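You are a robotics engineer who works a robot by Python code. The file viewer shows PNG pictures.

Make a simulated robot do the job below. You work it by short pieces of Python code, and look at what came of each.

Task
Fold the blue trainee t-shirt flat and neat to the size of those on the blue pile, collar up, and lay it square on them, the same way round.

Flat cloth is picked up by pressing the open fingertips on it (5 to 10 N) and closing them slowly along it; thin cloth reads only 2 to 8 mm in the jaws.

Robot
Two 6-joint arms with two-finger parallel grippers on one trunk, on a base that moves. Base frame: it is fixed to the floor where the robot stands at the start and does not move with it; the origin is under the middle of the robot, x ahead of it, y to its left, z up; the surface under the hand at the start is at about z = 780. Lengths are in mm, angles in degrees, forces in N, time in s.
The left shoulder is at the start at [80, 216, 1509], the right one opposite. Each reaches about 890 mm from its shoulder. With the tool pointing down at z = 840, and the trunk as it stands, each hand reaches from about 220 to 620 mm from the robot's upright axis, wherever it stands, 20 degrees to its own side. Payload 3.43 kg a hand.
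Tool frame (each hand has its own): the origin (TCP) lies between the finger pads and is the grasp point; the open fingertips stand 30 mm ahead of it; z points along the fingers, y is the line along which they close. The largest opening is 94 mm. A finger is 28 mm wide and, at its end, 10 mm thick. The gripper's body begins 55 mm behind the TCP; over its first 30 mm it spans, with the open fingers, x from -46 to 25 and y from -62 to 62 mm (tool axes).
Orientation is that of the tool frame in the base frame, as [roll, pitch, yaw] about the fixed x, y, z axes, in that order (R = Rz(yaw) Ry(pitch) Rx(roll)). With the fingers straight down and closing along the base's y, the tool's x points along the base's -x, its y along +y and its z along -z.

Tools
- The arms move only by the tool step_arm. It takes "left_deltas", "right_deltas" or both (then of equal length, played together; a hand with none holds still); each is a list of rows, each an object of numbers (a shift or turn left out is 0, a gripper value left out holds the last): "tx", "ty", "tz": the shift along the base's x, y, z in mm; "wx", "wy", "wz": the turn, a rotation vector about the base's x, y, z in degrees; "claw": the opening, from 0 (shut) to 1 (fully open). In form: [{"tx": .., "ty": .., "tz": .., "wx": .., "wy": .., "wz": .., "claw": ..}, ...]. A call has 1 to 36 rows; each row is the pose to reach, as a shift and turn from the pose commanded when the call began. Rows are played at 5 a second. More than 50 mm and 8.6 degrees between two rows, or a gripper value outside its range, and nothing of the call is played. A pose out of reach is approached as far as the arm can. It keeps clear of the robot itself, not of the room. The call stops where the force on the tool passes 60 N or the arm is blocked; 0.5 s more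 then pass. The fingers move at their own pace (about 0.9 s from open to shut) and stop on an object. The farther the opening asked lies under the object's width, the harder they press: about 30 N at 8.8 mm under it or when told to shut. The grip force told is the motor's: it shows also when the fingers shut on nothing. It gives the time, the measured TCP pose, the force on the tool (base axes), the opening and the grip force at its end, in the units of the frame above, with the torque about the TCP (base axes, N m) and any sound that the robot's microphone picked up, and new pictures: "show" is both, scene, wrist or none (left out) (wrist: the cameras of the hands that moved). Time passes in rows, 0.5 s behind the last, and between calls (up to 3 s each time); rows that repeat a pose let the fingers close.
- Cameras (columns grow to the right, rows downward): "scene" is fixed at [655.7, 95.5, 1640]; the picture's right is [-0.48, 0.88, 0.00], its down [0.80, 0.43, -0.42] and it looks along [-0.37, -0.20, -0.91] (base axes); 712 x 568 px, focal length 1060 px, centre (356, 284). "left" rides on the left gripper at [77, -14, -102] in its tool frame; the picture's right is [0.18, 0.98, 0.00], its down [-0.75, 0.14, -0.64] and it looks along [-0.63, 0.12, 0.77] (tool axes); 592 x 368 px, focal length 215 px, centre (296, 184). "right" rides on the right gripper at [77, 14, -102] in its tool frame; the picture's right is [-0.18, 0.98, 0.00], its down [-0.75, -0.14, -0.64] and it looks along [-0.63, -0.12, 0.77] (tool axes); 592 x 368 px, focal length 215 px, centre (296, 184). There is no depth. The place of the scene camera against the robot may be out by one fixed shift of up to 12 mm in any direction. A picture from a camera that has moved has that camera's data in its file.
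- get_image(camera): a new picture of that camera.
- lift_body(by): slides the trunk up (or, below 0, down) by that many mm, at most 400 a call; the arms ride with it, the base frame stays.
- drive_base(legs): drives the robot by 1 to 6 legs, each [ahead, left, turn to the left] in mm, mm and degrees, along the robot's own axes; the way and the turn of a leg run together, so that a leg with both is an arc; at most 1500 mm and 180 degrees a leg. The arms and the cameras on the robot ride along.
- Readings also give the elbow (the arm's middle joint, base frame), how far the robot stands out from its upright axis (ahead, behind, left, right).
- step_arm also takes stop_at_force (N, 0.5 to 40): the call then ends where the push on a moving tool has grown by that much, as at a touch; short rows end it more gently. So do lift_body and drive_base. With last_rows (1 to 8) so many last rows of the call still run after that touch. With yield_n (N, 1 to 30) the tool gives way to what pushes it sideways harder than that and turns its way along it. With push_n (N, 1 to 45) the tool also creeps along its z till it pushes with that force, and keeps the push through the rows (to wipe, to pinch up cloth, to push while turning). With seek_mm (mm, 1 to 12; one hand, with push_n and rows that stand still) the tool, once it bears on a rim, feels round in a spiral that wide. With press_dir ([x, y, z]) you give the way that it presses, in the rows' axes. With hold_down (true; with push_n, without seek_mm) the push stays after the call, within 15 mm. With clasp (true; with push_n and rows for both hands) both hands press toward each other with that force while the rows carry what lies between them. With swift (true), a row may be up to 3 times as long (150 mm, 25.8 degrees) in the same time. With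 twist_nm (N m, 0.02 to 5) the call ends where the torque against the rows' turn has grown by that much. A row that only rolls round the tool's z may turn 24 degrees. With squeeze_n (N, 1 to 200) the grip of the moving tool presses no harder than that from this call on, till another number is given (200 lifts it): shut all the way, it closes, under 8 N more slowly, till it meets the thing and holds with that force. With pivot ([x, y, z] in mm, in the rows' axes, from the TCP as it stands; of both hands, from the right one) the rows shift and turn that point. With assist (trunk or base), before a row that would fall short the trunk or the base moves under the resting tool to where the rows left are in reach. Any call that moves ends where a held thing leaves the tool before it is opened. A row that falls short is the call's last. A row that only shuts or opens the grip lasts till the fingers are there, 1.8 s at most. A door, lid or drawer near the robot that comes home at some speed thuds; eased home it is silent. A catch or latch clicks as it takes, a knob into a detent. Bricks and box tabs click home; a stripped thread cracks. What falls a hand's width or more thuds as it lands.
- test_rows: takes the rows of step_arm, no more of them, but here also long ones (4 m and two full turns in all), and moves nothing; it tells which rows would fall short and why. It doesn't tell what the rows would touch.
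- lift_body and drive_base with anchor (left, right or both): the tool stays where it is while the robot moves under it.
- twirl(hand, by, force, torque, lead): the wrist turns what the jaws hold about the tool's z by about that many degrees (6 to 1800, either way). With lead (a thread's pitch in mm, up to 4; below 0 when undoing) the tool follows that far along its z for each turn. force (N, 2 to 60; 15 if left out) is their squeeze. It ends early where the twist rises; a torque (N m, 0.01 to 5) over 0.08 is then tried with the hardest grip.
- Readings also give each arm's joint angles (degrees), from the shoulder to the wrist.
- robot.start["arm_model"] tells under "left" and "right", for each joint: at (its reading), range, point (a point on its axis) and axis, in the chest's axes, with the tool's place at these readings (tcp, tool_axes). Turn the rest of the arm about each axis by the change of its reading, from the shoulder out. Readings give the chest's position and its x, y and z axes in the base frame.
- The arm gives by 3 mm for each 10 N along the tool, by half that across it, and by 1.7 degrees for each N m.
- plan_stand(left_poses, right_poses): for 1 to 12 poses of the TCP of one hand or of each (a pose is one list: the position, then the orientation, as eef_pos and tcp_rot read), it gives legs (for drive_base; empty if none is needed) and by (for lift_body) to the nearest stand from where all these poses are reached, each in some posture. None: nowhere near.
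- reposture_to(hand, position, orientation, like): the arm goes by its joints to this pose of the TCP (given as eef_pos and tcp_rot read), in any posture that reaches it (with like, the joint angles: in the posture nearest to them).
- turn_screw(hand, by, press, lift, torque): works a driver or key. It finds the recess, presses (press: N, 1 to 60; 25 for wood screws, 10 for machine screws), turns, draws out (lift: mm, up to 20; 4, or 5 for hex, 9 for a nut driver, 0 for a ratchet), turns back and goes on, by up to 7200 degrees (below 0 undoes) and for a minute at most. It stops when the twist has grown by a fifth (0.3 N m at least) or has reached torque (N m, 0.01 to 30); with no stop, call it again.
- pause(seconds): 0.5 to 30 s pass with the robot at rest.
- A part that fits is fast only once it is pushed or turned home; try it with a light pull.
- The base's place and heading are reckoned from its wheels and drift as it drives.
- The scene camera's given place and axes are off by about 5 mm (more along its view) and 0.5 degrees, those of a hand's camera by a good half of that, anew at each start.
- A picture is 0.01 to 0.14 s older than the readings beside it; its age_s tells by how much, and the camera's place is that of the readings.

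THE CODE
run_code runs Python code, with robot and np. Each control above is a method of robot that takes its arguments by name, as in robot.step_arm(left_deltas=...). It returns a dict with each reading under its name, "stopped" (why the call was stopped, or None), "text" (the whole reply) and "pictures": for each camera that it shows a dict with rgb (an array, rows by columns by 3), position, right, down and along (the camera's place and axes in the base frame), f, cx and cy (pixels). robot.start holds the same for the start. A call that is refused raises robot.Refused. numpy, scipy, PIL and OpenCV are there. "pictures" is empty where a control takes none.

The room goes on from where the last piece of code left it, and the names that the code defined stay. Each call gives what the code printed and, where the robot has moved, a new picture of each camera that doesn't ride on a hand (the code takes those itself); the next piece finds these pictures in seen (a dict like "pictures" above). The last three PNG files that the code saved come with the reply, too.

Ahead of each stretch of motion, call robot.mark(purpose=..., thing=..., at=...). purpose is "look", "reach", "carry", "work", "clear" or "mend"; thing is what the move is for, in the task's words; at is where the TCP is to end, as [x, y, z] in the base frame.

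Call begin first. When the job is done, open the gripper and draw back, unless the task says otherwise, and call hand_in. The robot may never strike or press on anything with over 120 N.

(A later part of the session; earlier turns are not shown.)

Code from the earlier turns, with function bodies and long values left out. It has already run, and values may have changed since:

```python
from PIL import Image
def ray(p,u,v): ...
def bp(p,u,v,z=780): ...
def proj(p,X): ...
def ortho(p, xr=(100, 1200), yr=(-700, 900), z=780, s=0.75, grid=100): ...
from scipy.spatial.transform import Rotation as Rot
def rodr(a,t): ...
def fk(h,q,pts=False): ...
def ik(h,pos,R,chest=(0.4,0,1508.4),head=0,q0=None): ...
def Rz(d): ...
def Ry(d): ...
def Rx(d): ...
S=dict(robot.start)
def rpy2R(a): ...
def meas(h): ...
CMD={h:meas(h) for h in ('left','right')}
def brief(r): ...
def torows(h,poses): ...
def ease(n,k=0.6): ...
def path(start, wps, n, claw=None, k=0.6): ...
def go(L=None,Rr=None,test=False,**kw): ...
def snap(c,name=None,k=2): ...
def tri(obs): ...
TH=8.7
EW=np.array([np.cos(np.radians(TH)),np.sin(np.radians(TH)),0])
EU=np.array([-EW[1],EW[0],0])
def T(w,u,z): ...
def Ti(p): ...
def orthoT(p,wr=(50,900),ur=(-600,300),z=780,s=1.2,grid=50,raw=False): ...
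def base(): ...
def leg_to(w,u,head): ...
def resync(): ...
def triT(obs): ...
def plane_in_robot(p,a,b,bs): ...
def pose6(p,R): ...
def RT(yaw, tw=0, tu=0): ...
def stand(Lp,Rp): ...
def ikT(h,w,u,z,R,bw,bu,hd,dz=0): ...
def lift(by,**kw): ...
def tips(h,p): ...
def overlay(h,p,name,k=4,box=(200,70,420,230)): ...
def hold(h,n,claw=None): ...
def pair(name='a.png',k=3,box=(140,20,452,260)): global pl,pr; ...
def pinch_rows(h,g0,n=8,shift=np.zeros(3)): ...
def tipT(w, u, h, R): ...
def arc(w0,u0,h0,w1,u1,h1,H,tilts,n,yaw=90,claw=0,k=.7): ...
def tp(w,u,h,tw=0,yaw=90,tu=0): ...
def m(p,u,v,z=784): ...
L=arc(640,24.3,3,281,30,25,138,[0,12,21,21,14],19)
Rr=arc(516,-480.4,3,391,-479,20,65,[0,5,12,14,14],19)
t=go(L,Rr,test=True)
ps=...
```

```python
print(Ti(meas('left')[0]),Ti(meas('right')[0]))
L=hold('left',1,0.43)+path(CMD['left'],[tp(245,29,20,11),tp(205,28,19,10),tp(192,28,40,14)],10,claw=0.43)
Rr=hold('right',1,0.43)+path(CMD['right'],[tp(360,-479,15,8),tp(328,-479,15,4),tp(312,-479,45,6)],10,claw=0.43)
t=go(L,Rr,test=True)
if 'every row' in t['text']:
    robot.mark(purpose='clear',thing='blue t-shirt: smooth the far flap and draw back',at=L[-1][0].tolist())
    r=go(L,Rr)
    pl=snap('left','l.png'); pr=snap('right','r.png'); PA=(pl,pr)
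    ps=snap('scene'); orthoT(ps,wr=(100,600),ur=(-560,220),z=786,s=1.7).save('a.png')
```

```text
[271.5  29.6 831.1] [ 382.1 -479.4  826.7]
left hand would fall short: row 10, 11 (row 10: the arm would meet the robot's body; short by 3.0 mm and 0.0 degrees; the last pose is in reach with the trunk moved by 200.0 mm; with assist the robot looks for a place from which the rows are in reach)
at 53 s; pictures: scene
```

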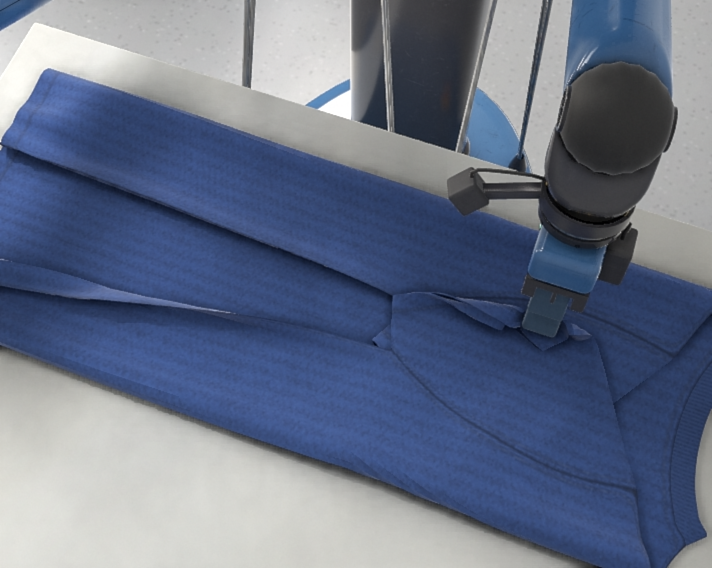

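```python
L=hold('left',1,0.43)+path(CMD['left'],[tp(245,29,19,8),tp(208,28,17,3),tp(193,28,24,1)],9,claw=0.43)
Rr=hold('right',1,0.43)+path(CMD['right'],[tp(360,-479,15,8),tp(330,-479,15,4),tp(316,-479,28,3)],9,claw=0.43)
t=go(L,Rr,test=True)
if 'every row' in t['text']:
    robot.mark(purpose='clear',thing='blue t-shirt: smooth the far flap and draw back',at=L[-1][0].tolist())
    r=go(L,Rr)
    pair('b.png',k=2,box=(80,0,532,260))
    ps=snap('scene'); orthoT(ps,wr=(100,600),ur=(-560,220),z=786,s=1.7).save('a.png')
```

```text
every row is in reach
t 55.8 stopped: None | base [-4.6, -216.0, 9.2] chest [-5.8, -215.8, 1303.1]
  left [186.1, 57.1, 836.6] [-179.0, 0.1, -81.2] F [-0.5, 0.8, -1.6] w 40.7 gf 0.0 elb [-115.0, -41.0, 977.0] q [9.1, -32.4, 0.0, 140.6, 0.1, -107.2, 80.8]
  right [383.5, -425.9, 840.6] [-176.9, 0.1, -81.7] F [-0.3, -0.2, 0.4] w 40.3 gf 0.1 elb [71.0, -415.0, 941.0] q [11.4, -11.5, 0.0, 127.3, 0.7, -112.7, -100.5]
  extra {"left joints allow a turn about the tool's z of": [250.0, -90.0], "right joints allow a turn about the tool's z of": [270.0, -70.0], 'stops so far': 1}
at 56 s; pictures: scene, b.png, a.png
```

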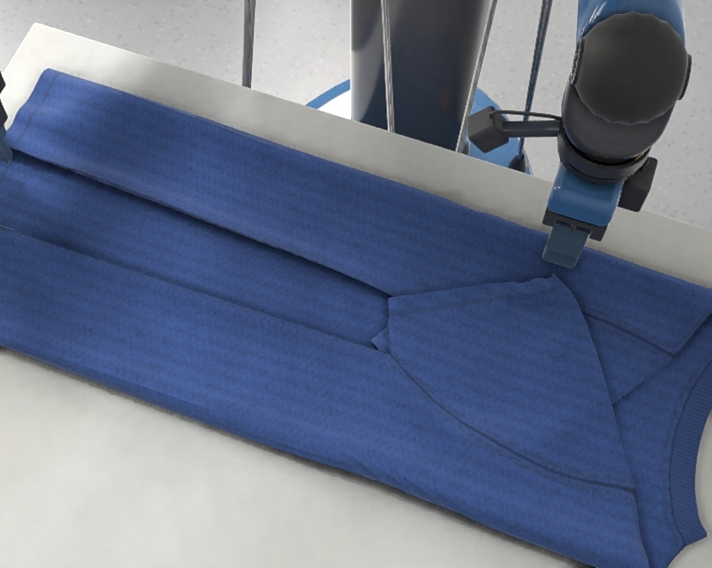

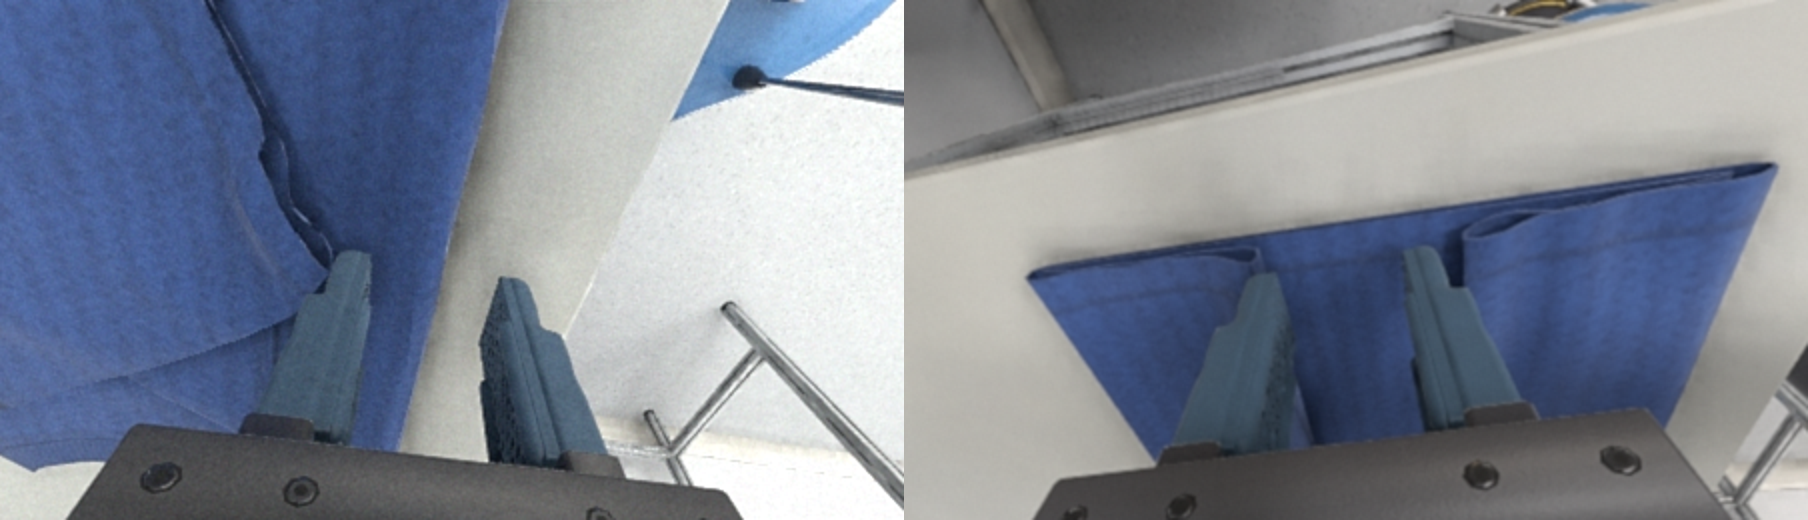

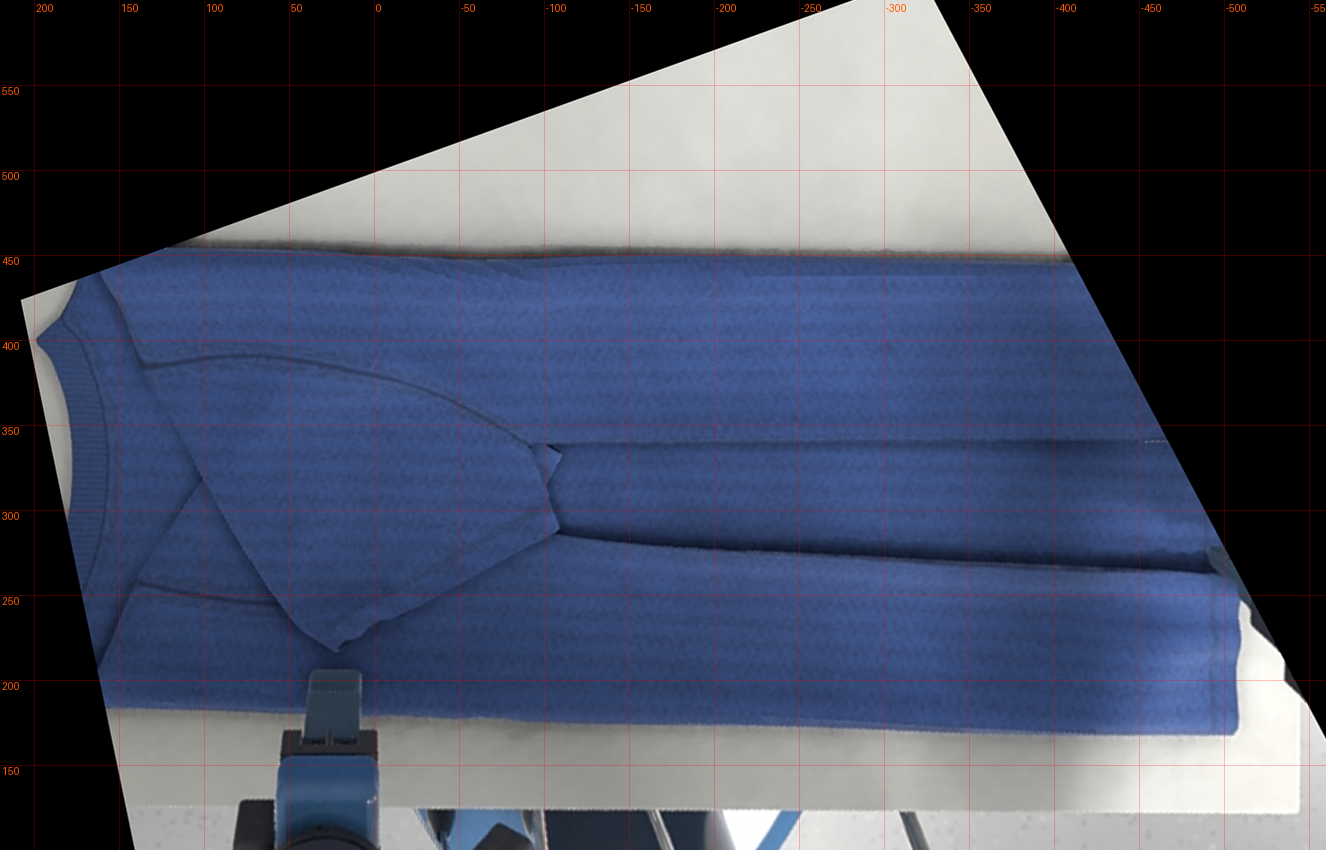

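```python
def camfrom(h,pos,rpy):
    R=rpy2R(rpy); p=pl if h=='left' else pr
    pos0,Rn=meas(h)
    f=lambda v:R@(Rn.T@np.array(v))
    return dict(position=np.array(pos)+f(np.array(p['position'])-pos0),right=f(p['right']),down=f(p['down']),along=f(p['along']),f=p['f'],cx=p['cx'],cy=p['cy'])
cl=camfrom('left',[2.3,34.4,818.6],[-180,0.2,-81.4]); cr=camfrom('right',[181.5,-447.3,820.0],[179.9,0.3,-81.2])
print('button',triT([(cl,720,8),(cr,765,317)]),'anchor',triT([(cl,900,68),(cr,905,309)]))
bo=np.array([-212.2,-214.2,0])
for z in (200,240):
    print(z,[ (m(cr,u,v,z)-bo)[:2].round().tolist() for u,v in [(667,290),(664,180),(680,110),(720,50),(790,12),(840,5),(900,20),(1000,80),(1040,140),(760,367),(700,350)]])
print('wheel',[(m(cr,u,v,100)-bo)[:2].round().tolist() for u,v in [(662,100),(672,50),(700,5)]])
print('table leg foot',m(cr,555,42,0),m(cr,565,48,0),'leg upper',m(cr,535,125,700))
cr2=camfrom('right',[301.9,-429.9,827.1],[165.3,-0.4,-81.6])
print('wheel2',[(m(cr2,u,v,100)-bo)[:2].round().tolist() for u,v in [(647,38),(665,20),(728,8)]],'leg',m(cr2,505,60,0))
print('frame corner now',[m(pr,2*80+(1450-904),18,z) for z in (0,150,300)])
pl=snap('left');pr=snap('right','r.png',k=2)
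Image.fromarray(pr['rgb']).crop((260,0,592,120)).resize((1328,480),Image.BICUBIC).save('a.png')
```

```text
button (array([-126.9,  -71. ,  274.9]), [4.3, 4.3]) anchor (array([-356.7,  -57. ,  292.4]), [3.9, 3.9])
200 [[243.0, 100.0], [233.0, -102.0], [203.0, -196.0], [146.0, -257.0], [56.0, -280.0], [-6.0, -276.0], [-86.0, -246.0], [-243.0, -150.0], [-335.0, -55.0], [56.0, 331.0], [184.0, 259.0]]
240 [[247.0, 76.0], [237.0, -115.0], [209.0, -203.0], [155.0, -261.0], [71.0, -283.0], [12.0, -279.0], [-64.0, -250.0], [-212.0, -160.0], [-299.0, -70.0], [70.0, 294.0], [191.0, 226.0]]
wheel [[216.0, -196.0], [196.0, -260.0], [152.0, -305.0]]
table leg foot [ 165.8 -512.6    0. ] [ 150.8 -501.4   -0. ] leg upper [ 130.3 -511.9  700. ]
wheel2 [[155.0, -286.0], [123.0, -303.0], [13.0, -298.0]] leg [ 168.  -515.4    0. ]
frame corner now [array([ 158.2, -507.7,    0. ]), array([ 179.9, -515.6,  150. ]), array([ 201.5, -523.4,  300. ])]
at 56 s; pictures: r.png, a.png
```

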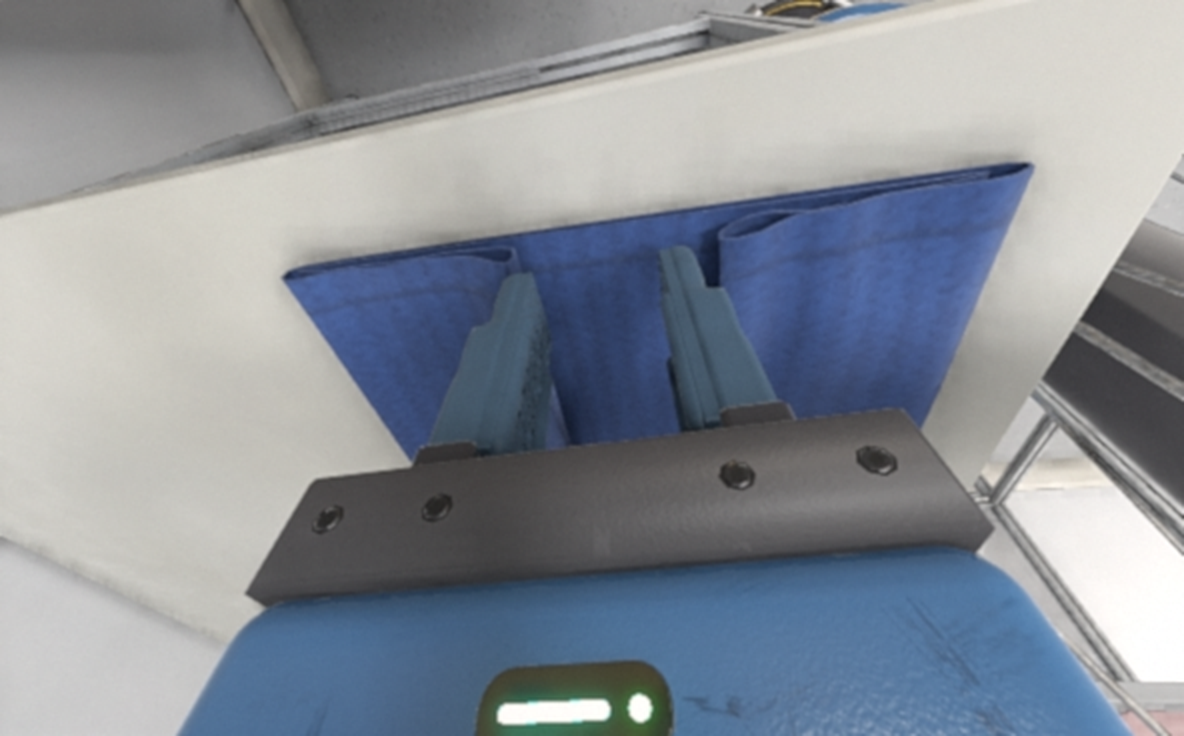

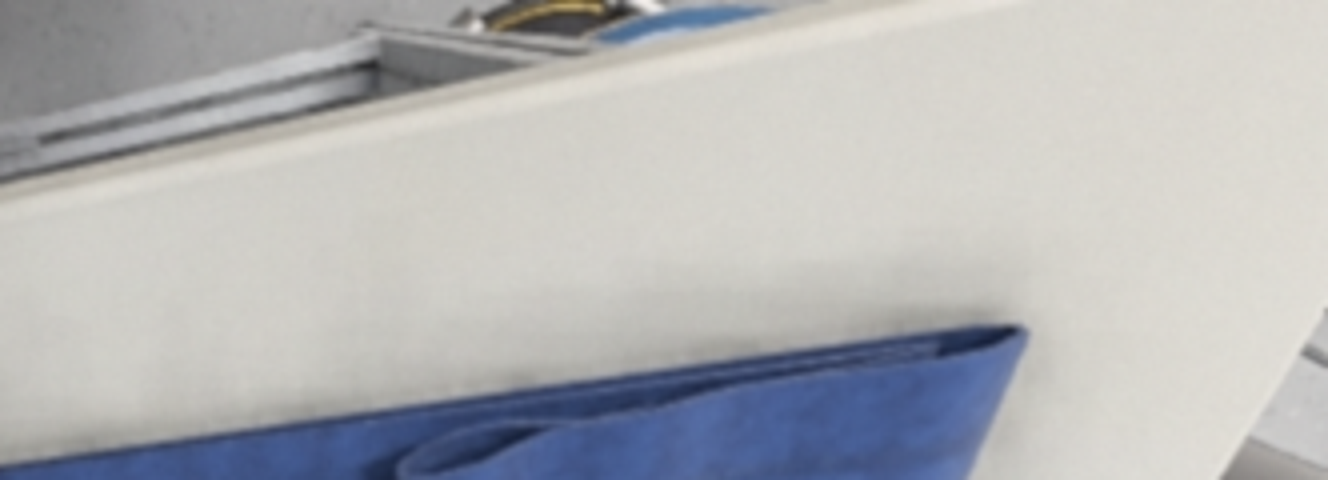

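```python
def virt(poses,bw,bu,hd,dz):
    # same poses relative to the chest as they would be from the planned stand
    b=base(); Rn=Rz(b[2]); Rp=Rz(TH+hd); cz=S['chest position'][2]
    out=[]
    for ps_ in poses:
        rel=Rp.T@(np.array(ps_[0])-T(bw,bu,1508.4+dz))
        out.append((Rn@rel+np.array([b[0],b[1],cz]),Rn@Rp.T@ps_[1]))
    return out
def vtest(Lp,Rp,*st):
    Lv=virt(Lp,*st);Rv=virt(Rp,*st)
    # get there in a few steps
    L0=path(CMD['left'],[Lv[0]],4)[:-1];R0_=path(CMD['right'],[Rv[0]],4)[:-1]
    r=robot.test_rows(left_deltas=torows('left',L0+Lv),right_deltas=torows('right',R0_+Rv)); return r['text']
dus=list(range(400,60,-25)); print([(i+4,d) for i,d in enumerate(dus)])
for h in (0,170):
    print(h,vtest([tp(200,d,h,0,0) for d in dus],[tp(425,d,h,0,180) for d in dus],-225,0,55,-155))
```

```text
[(4, 400), (5, 375), (6, 350), (7, 325), (8, 300), (9, 275), (10, 250), (11, 225), (12, 200), (13, 175), (14, 150), (15, 125), (16, 100), (17, 75)]
0 left hand would fall short: row 14, 15, 16, 17 (row 14: the arm would meet the robot's body; short by 19.0 mm and 0.0 degrees; no clear posture reaches the last pose from here; it does with the base -141.0 mm ahead and -141.0 to the left; with assist the robot looks for a place from which the rows are in reach)
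right hand would fall short: row 4, 5 (row 4: the arm is stretched; short by 30.0 mm and 3.0 degrees; another posture of the arm reaches the last pose; with assist the robot looks for a place from which the rows are in reach)
170 left hand would fall short: row 2, 3, 4, 5, 6, 7, 8, 9, 10, 11, 12, 13, 14, 15, 16, 17 (row 2: joint 5 at its end (1 is at the shoulder); short by 158.0 mm and 46.0 degrees; no clear posture reaches the last pose from here; it does with the base -141.0 mm ahead and -141.0 to the left and the trunk moved by 150.0; with assist the robot looks for a place from which the rows are in reach)
right hand would fall short: row 1, 2, 3, 9, 10, 11, 12, 13, 14, 15, 16, 17 (row 1: joint 5 at its end (1 is at the shoulder); short by 18.0 mm and 2.0 degrees; the last pose is in reach with the trunk moved by 100.0 mm; with assist the robot looks for a place from which the rows are in reach)
at 56 s; pictures: scene
```

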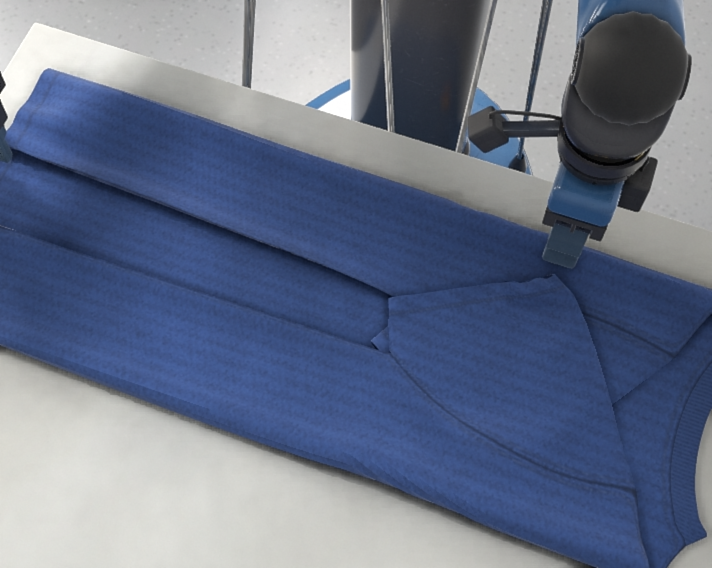

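```python
def short(t):
    import re
    return ' | '.join(re.sub(r'; (the last|no clear|another|with assist).*','',l) for l in t.split('\n'))
for hd_,bw_,dz_ in [(55,-225,-155),(48,-225,-155),(55,-225,-130),(60,-220,-155)]:
    sh=80*np.sin(np.radians(hd_))-216*np.cos(np.radians(hd_))
    d0=sh+232
    seq=[(d0+60,20),(d0,0),(d0+10,60),(d0+40,120),(d0+90,165),(d0+130,130),(d0+160,70),(d0+175,25)]
    print(hd_,bw_,dz_,round(d0),short(vtest([tp(200,d,h,0,0) for d,h in seq],[tp(425,d,h,0,180) for d,h in seq],bw_,0,hd_,dz_)))
    print('   q5',[(ikT('left',200,d,812+h,RT(0),bw_,0,hd_,dz_)[0][5],ikT('right',425,d,812+h,RT(180),bw_,0,hd_,dz_)[0][5]) for d,h in seq[3:6]])
```

```text
55 -225 -155 174 right hand would fall short: row 8 (row 8: joint 5 at its end (1 is at the shoulder); short by 12.0 mm and 0.0 degrees
   q5 [(-107, -113), (-113, -115), (-107, -108)]
48 -225 -155 147 left hand would fall short: row 8 (row 8: joint 5 at its end (1 is at the shoulder); short by 12.0 mm and 0.0 degrees
   q5 [(-110, -112), (-115, -115), (-111, -107)]
55 -225 -130 174 every row is in reach
   q5 [(-103, -109), (-109, -113), (-103, -104)]
60 -220 -155 193 left hand would fall short: row 5, 6 (row 5: the arm would meet the robot's body; short by 12.0 mm and 0.0 degrees | right hand would fall short: row 8 (row 8: joint 5 at its end (1 is at the shoulder); short by 31.0 mm and 0.0 degrees
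   q5 [(-105, -113), (-111, -115), (-104, -109)]
at 56 s; pictures: scene
```

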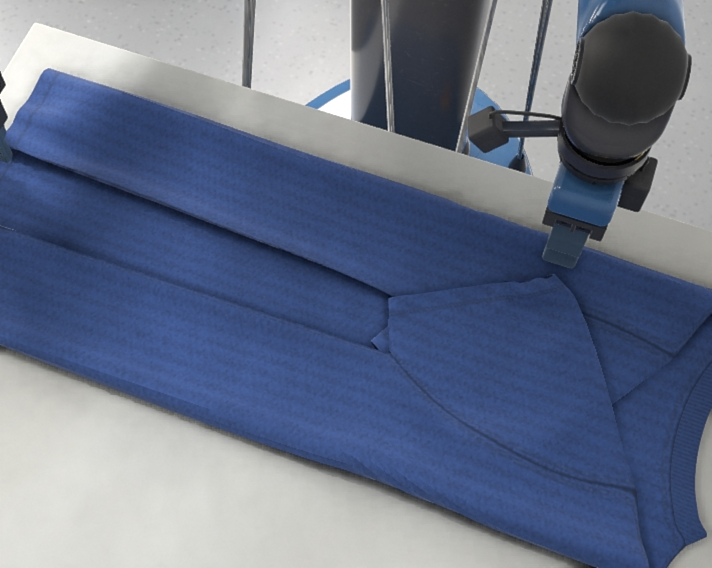

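```python
robot.mark(purpose='reach',thing='blue t-shirt, both hem corners',at=T(197,-465,812).tolist())
lift(65)
b=base(); l1=leg_to(-135,-205,b[2])
# second leg from the end of the first
S_keep=S['robot x, y, heading']; e=T(-135,-205,0); S['robot x, y, heading']=[e[0],e[1],b[2]]
l2=leg_to(-228,-642,TH+55); S['robot x, y, heading']=S_keep
print(l1,l2)
r=robot.drive_base(legs=[l1,l2]); brief(r); resync()
print('base',Ti([*base()[:2],0]),base()[2]-TH,Ti(meas('left')[0]),Ti(meas('right')[0]))
pl=snap('left','l.png'); pr=snap('right','r.png')
```

```text
t 57.1 stopped: None | base [-4.6, -216.0, 9.2] chest [-5.8, -215.8, 1368.4]
  left [186.1, 57.0, 901.4] [-179.0, 0.1, -81.2] F [0.6, 1.4, -1.6] w 40.7 gf 0.1 elb [-115.0, -41.0, 1043.0] q [9.1, -32.4, 0.0, 140.5, 0.1, -107.2, 80.8]
  right [383.8, -425.8, 904.9] [-177.0, 0.1, -81.7] F [0.3, -1.6, -0.7] w 40.3 gf 0.0 elb [71.0, -415.0, 1006.0] q [11.4, -11.5, 0.0, 127.1, 0.7, -112.6, -100.5]
  extra {'stops so far': 1}
[-97.70863603005772, 8.671867856508314, 0.0] [-296.8423394545924, -356.7349161396082, 54.5]
t 61.6 stopped: None | base [-132.0, -674.8, 63.2] chest [-134.0, -672.2, 1368.4]
  left [-242.2, -357.2, 900.8] [-179.0, 0.0, -27.1] F [-0.5, 0.8, -0.8] w 40.7 gf 0.0 elb [-340.0, -660.0, 1043.0] q [9.0, -32.4, 0.0, 140.5, 0.1, -107.1, 80.8]
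  right [264.7, -480.4, 905.2] [-177.0, 0.0, -27.6] F [0.6, -1.1, -0.1] w 40.3 gf 0.0 elb [73.0, -728.0, 1006.0] q [11.4, -11.5, 0.0, 127.1, 0.7, -112.7, -100.5]
  extra {'stops so far': 1}
base [-232.6 -647.1    0. ] 54.5 [-293.4 -316.5  900.8] [ 189.  -514.9  905.2]
at 62 s; pictures: scene, l.png, r.png
```

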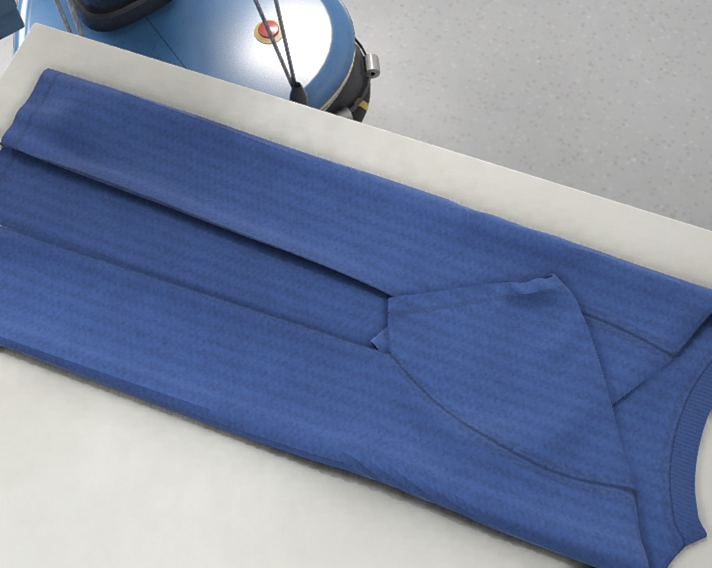

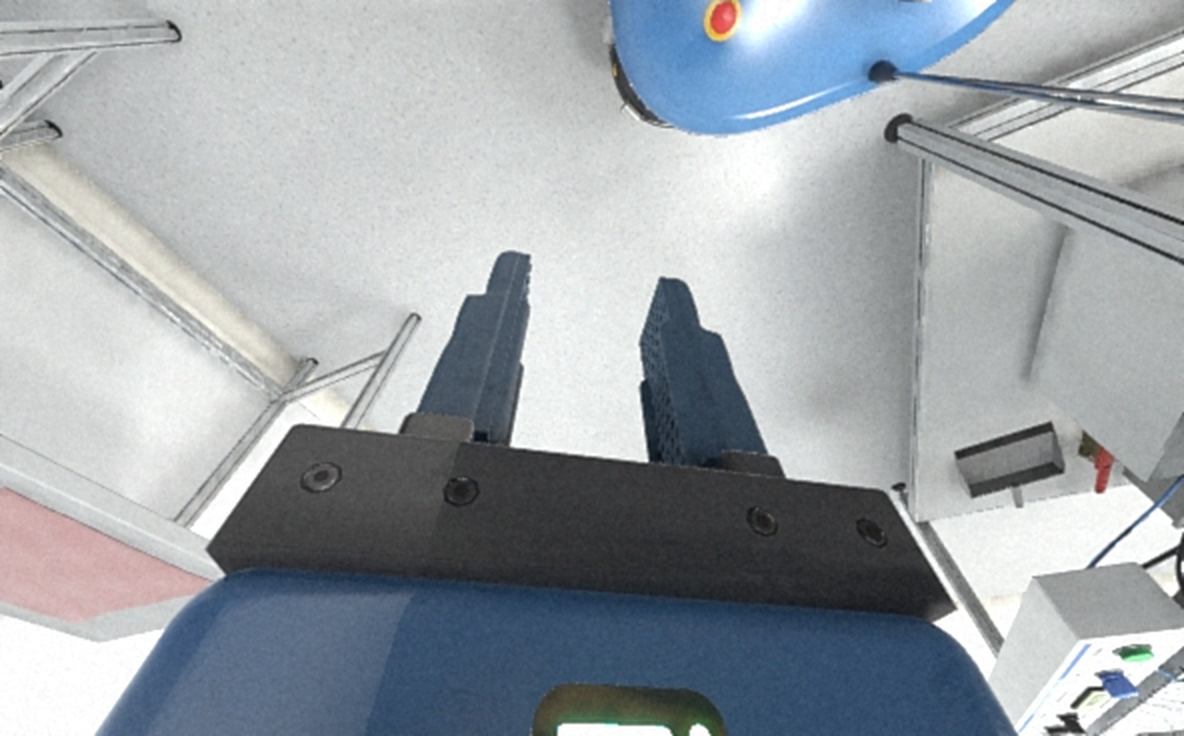

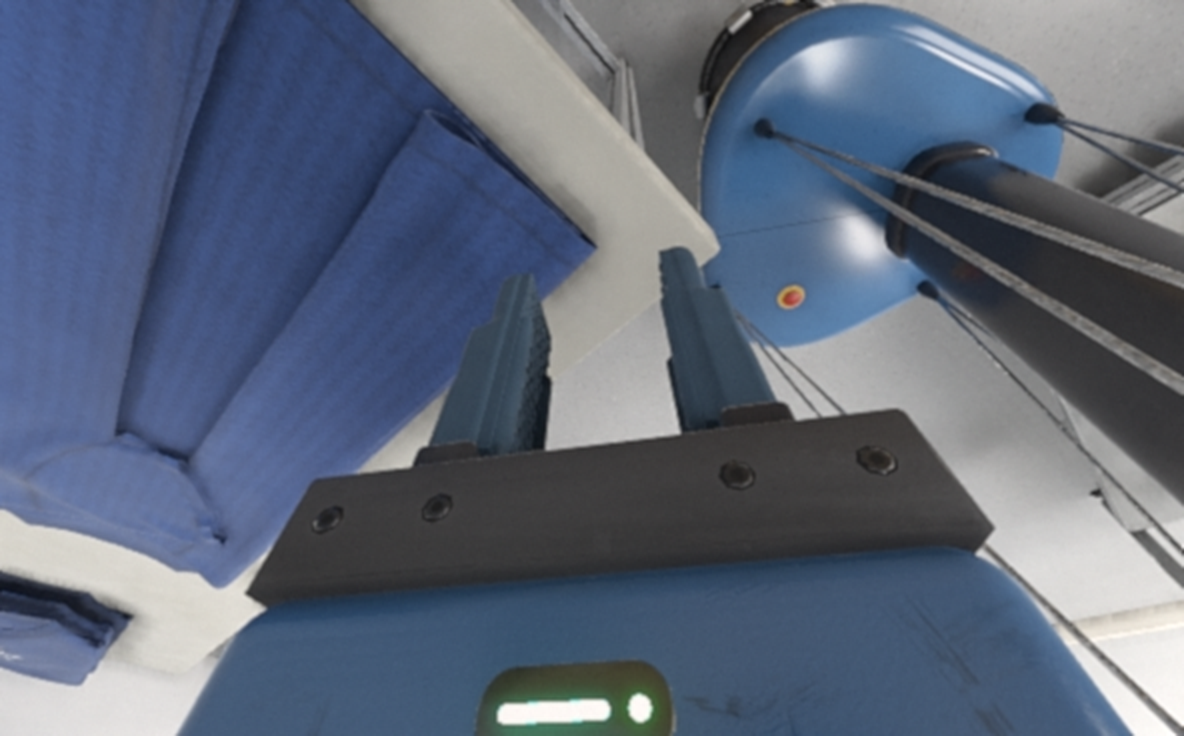

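```python
print('rear bench legs',m(pl,897,128,0),m(pl,897,487,0),'table leg',m(pl,175,32,0),'left bench leg',m(pl,417,316,0))
print('hem corner',m(pr,596,246,786),'hem',m(pr,350,0,785),'table corner',m(pr,720,247,782),'near fold',m(pr,440,392,786),m(pr,222,588,786))
L=path(CMD['left'],[(T(-90,-330,905),RT(75,2)),(T(110,-410,895),RT(20)),(T(197,-458,868),RT(0))],24,claw=0.47)
Rr=path(CMD['right'],[(T(330,-490,900),RT(168)),(T(428,-464,868),RT(180))],16,claw=0.47); Rr=Rr+[Rr[-1]]*8
t=go(L,Rr,test=True)
print(max(np.linalg.norm(L[i+1][0]-L[i][0]) for i in range(len(L)-1)),max(np.degrees(Rot.from_matrix(L[i+1][1]@L[i][1].T).magnitude()) for i in range(len(L)-1)))
```

```text
rear bench legs [-651.4 -824.6    0. ] [-2007.1  -801.3     0. ] table leg [ 87.6 378.8  -0. ] left bench leg [-599.5  382.7    0. ]
hem corner [ 177.3 -497.2  786. ] hem [ 319.3 -503.7  785. ] table corner [ 127.3 -542.7  782. ] near fold [ 181.4 -335.7  786. ] [203.4 208.1 786. ]
every row is in reach
30.08270018257182 8.051916540410614
at 62 s; pictures: scene
```

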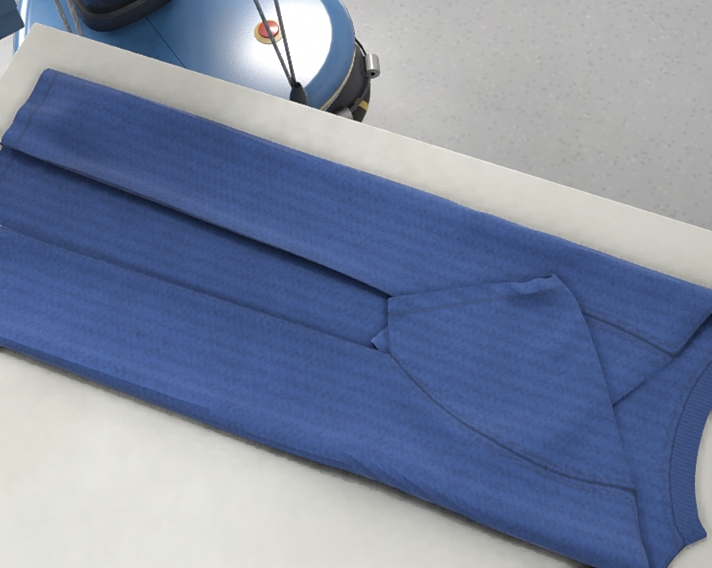

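```python
robot.mark(purpose='reach',thing='blue t-shirt, both hem corners',at=T(200,-462,814).tolist())
L=path(CMD['left'],[(T(-90,-330,905),RT(75,2)),(T(110,-410,895),RT(20)),(T(200,-462,862),RT(1))],24,claw=0.47)
Rr=path(CMD['right'],[(T(330,-495,900),RT(168)),(T(430,-470,862),RT(181))],18,claw=0.47); Rr=Rr+[Rr[-1]]*6
t=go(L,Rr,test=True)
if 'every row' in t['text']:
    r=go(L,Rr)
    pl=snap('left','l.png'); pr=snap('right','r.png')
    a=orthoT(pl,wr=(130,480),ur=(-560,-300),z=787,s=2.6,grid=20);b=orthoT(pr,wr=(160,510),ur=(-560,-300),z=787,s=2.6,grid=20)
    im=Image.new('RGB',(1352,910));im.paste(a,(0,0));im.paste(b,(676,0));im.save('b.png')
```

```text
every row is in reach
t 67.0 stopped: None | base [-132.0, -675.0, 63.1] chest [-133.6, -673.5, 1368.5]
  left [267.4, -427.5, 862.8] [179.9, -0.1, -170.4] F [-1.1, -0.4, -0.6] w 44.7 gf 0.1 elb [-48.0, -471.0, 1098.0] q [-55.2, 36.3, 0.0, 54.9, -0.1, -91.3, 1.8]
  right [496.2, -400.3, 861.7] [179.9, 0.1, 9.7] F [0.6, -1.0, -0.3] w 44.2 gf 0.1 elb [241.0, -591.0, 1053.0] q [26.3, 24.1, 0.0, 75.0, 0.0, -99.3, -152.9]
  extra {"left joints allow a turn about the tool's z of": [170.0, -170.0], "right joints allow a turn about the tool's z of": [320.0, -20.0], 'stops so far': 1}
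at 67 s; pictures: scene, l.png, r.png, b.png
```

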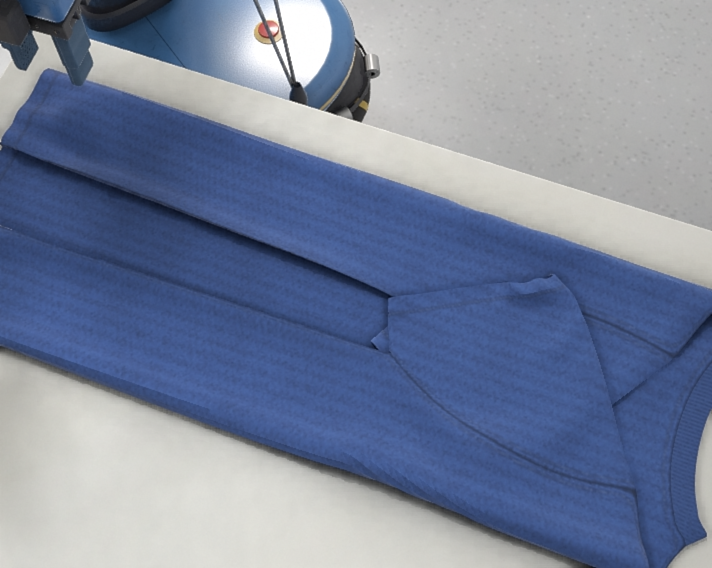

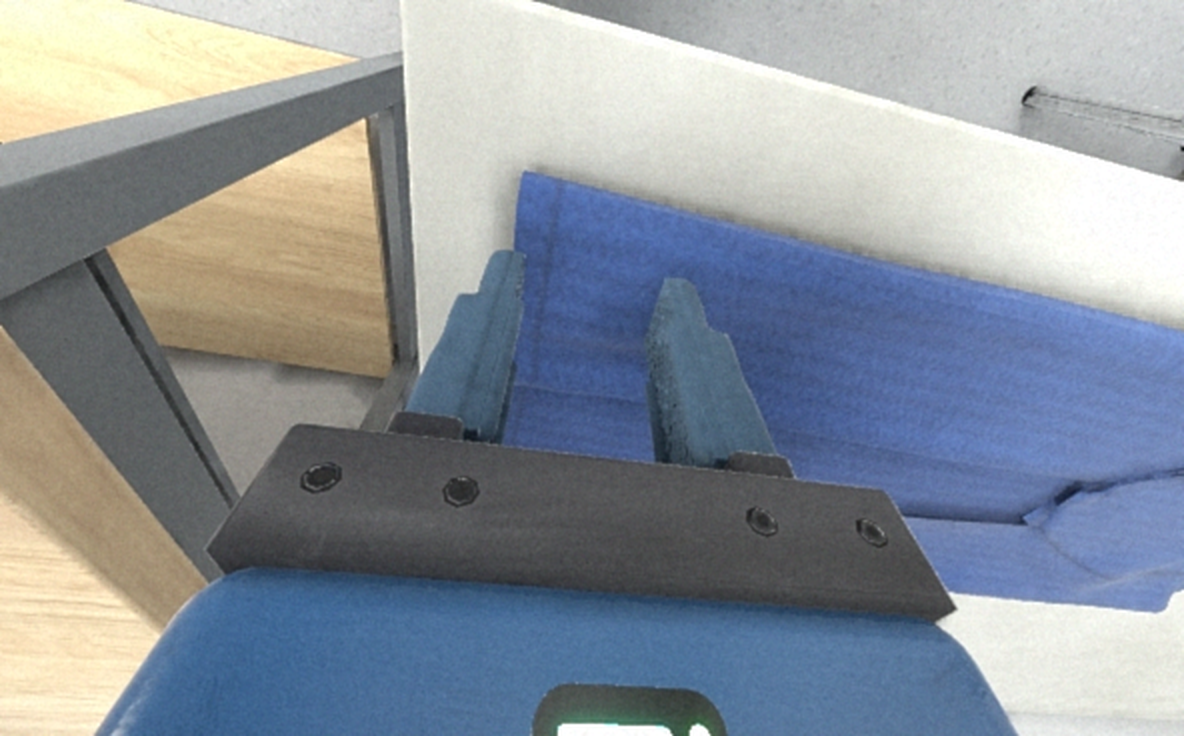

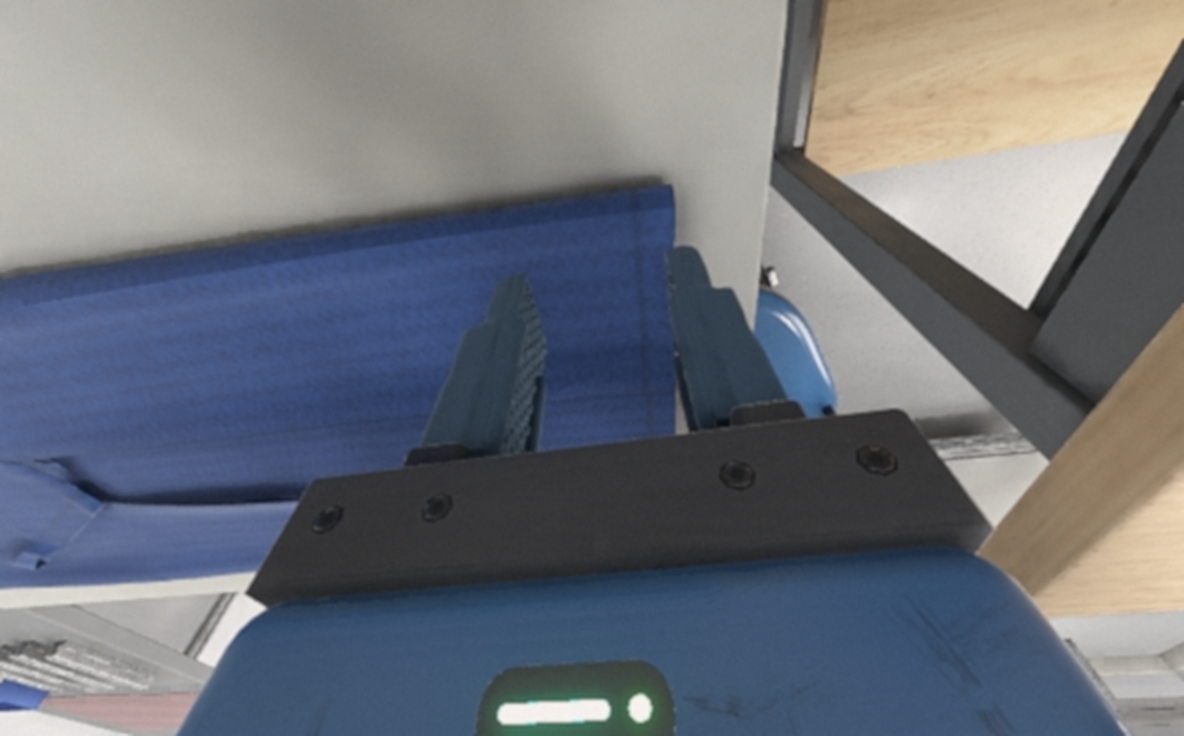

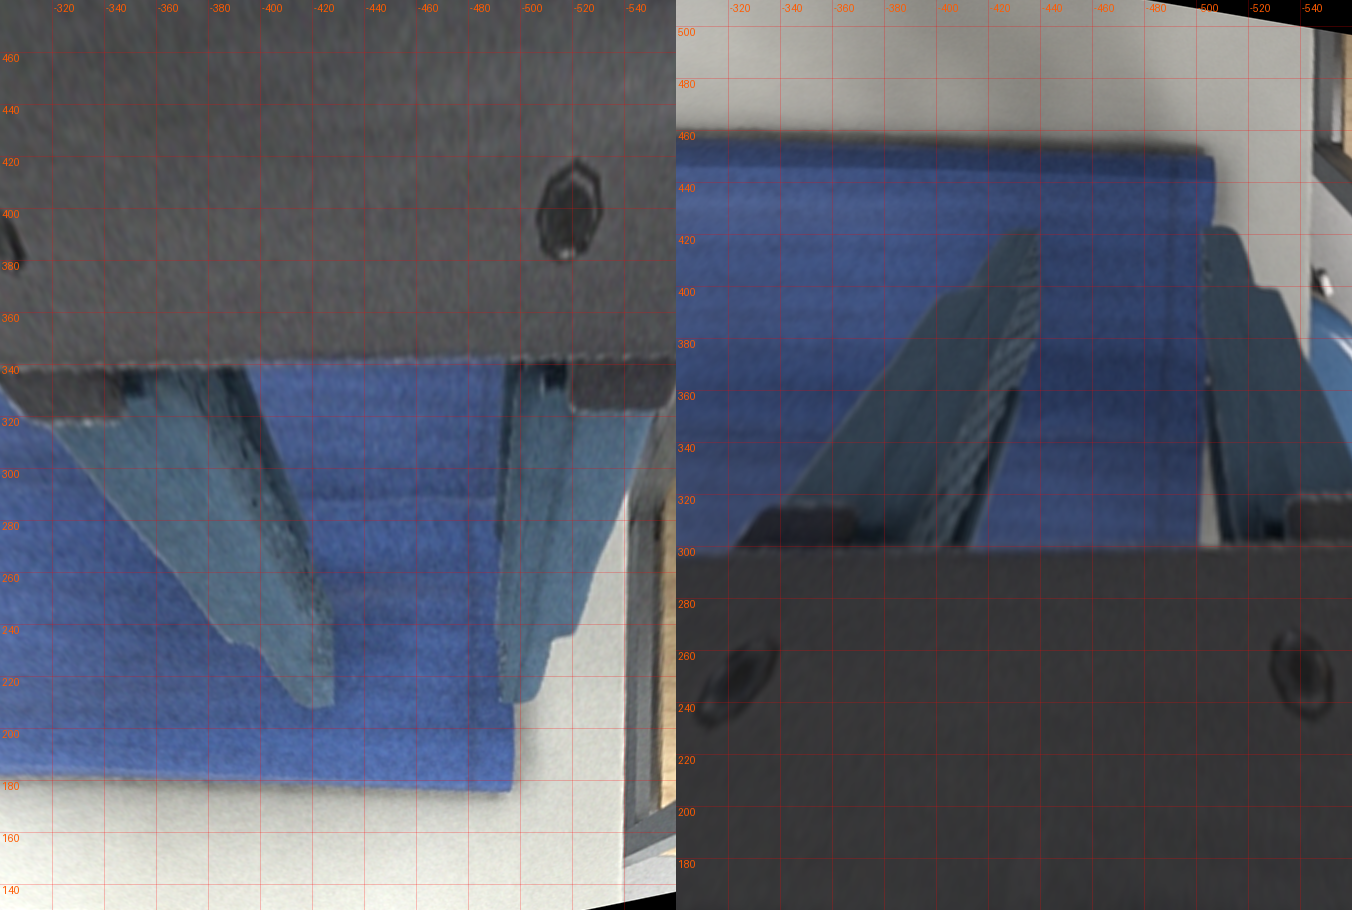

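```python
YL,YR=-1.5,178.5
L=path(CMD['left'],[(T(199,-465,824),RT(YL))],4);Rr=path(CMD['right'],[(T(428,-472.5,824),RT(YR))],4)
t=go(L+[(T(199,-465,810),RT(YL))],Rr+[(T(428,-472.5,810),RT(YR))],test=True)
if 'every row' in t['text']:
    r=go(L,Rr)
    r=go(hold('left',3),hold('right',3),push_n=8)
    pair()
    print(Ti(meas('left')[0]),Ti(meas('right')[0]))
```

```text
every row is in reach
t 68.4 stopped: None | base [-131.9, -675.0, 63.1] chest [-133.3, -673.5, 1368.5]
  left [268.2, -430.7, 824.7] [179.9, -0.2, -172.6] F [0.1, -0.1, -0.5] w 44.7 gf 0.0 elb [-39.0, -472.0, 1106.0] q [-55.5, 38.1, 0.0, 44.7, -0.1, -83.1, -0.1]
  right [495.4, -402.9, 823.9] [179.9, 0.2, 7.4] F [0.9, -0.4, 0.5] w 44.2 gf 0.1 elb [240.0, -593.0, 1052.0] q [26.4, 23.9, 0.0, 68.6, 0.0, -92.8, -150.8]
  extra {"left joints allow a turn about the tool's z of": [170.0, -170.0], "right joints allow a turn about the tool's z of": [320.0, -20.0], 'stops so far': 1}
t 69.4 stopped: None | base [-132.0, -675.0, 63.1] chest [-134.4, -674.1, 1368.6]
  left [267.7, -431.0, 815.3] [179.9, -0.1, -172.7] F [-0.2, 0.0, 3.8] w 44.7 gf 0.0 elb [-36.0, -471.0, 1110.0] q [-55.5, 38.9, 0.0, 41.5, -0.1, -80.5, -0.1]
  right [494.6, -403.3, 816.9] [179.9, 0.1, 7.4] F [1.1, -0.6, 3.0] w 44.2 gf 0.1 elb [240.0, -592.0, 1053.0] q [26.4, 24.0, 0.0, 67.1, 0.0, -91.3, -150.8]
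  extra {'left_mean force': [0.29, -0.17, 0.61], 'right_mean force': [0.99, -0.59, 1.53], "left joints allow a turn about the tool's z of": [170.0, -170.0], "right joints allow a turn about the tool's z of": [320.0, -20.0], 'stops so far': 1}
  (cmd reset to measured) left
  (cmd reset to measured) right
[ 199.4 -466.5  815.3] [ 427.9 -473.5  816.9]
at 69 s; pictures: scene, a.png
```

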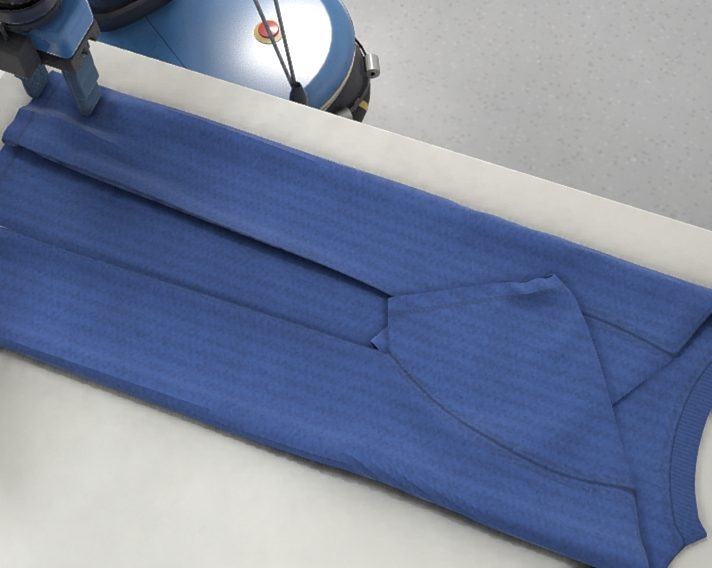

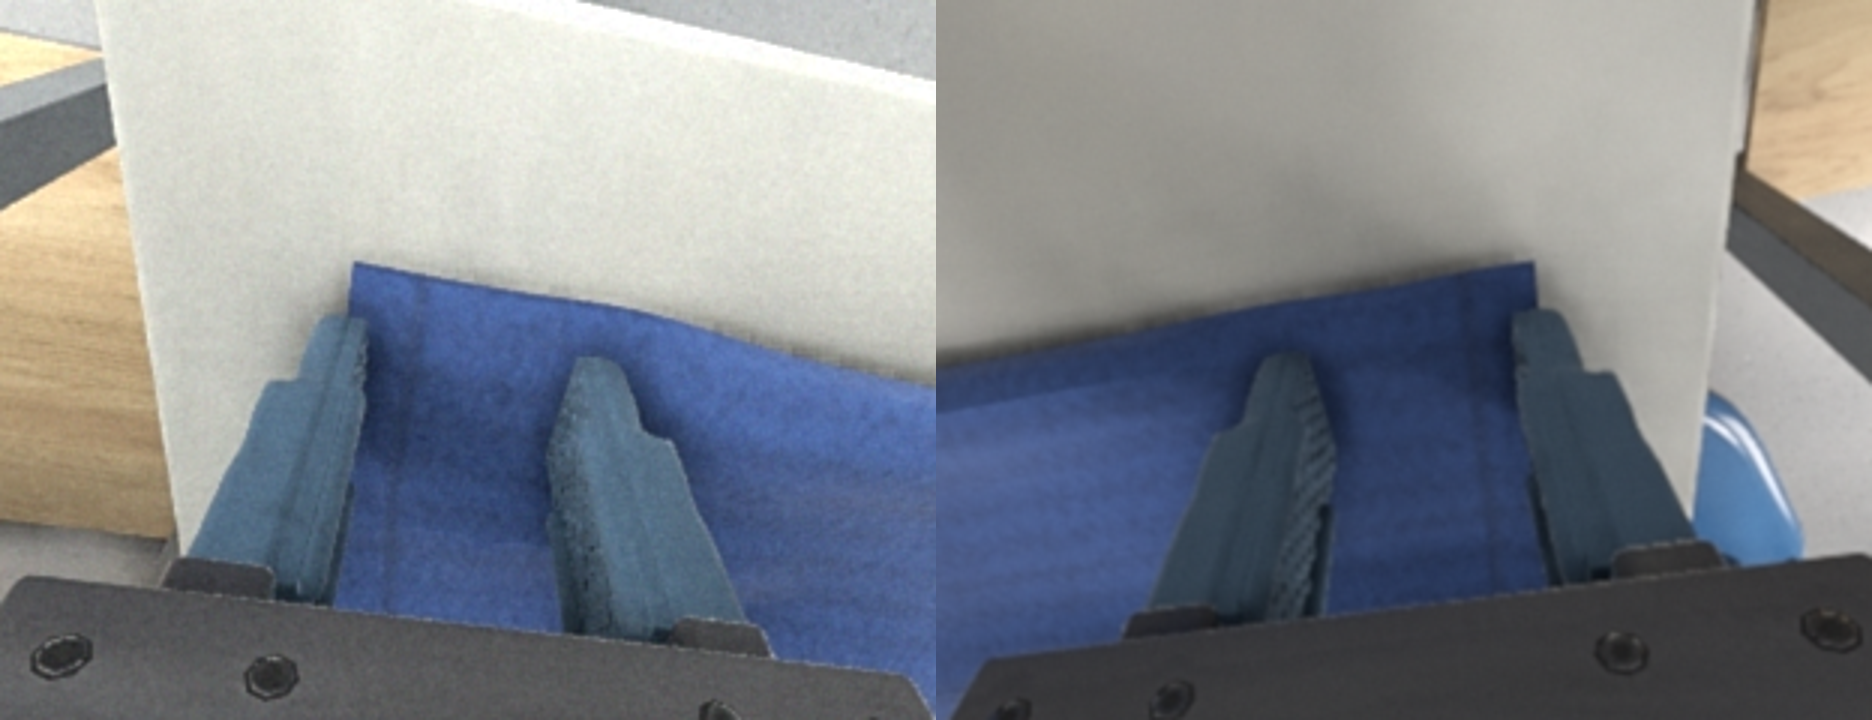

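```python
r=go(hold('left',4)+pinch_rows('left',44.5,8,16*EU),hold('right',4)+pinch_rows('right',44.5,8,16*EU),push_n=8)
pair()
print(Ti(meas('left')[0]),Ti(meas('right')[0]))
ps=snap('scene'); orthoT(ps,wr=(100,500),ur=(-560,220),z=786,s=1.7).save('b.png')
```

```text
t 72.1 stopped: None | base [-132.0, -675.0, 63.1] chest [-135.4, -675.2, 1368.5]
  left [266.6, -416.7, 814.8] [-179.7, 0.5, -173.0] F [-0.6, -3.1, 7.7] w 7.5 gf 27.0 elb [-37.0, -464.0, 1109.0] q [-53.8, 38.8, 0.0, 41.4, 0.4, -79.8, -2.2]
  right [492.6, -389.0, 816.0] [-179.9, -0.3, 7.1] F [0.6, -3.2, 7.9] w 8.6 gf 6.6 elb [243.0, -584.0, 1057.0] q [24.9, 25.2, 0.0, 64.8, -0.1, -89.9, -149.0]
  extra {"left joints allow a turn about the tool's z of": [170.0, -170.0], "right joints allow a turn about the tool's z of": [320.0, -20.0], 'stops so far': 1}
  (cmd reset to measured) left
  (cmd reset to measured) right
[ 200.5 -452.2  814.8] [ 428.1 -459.   816. ]
at 72 s; pictures: scene, a.png, b.png
```

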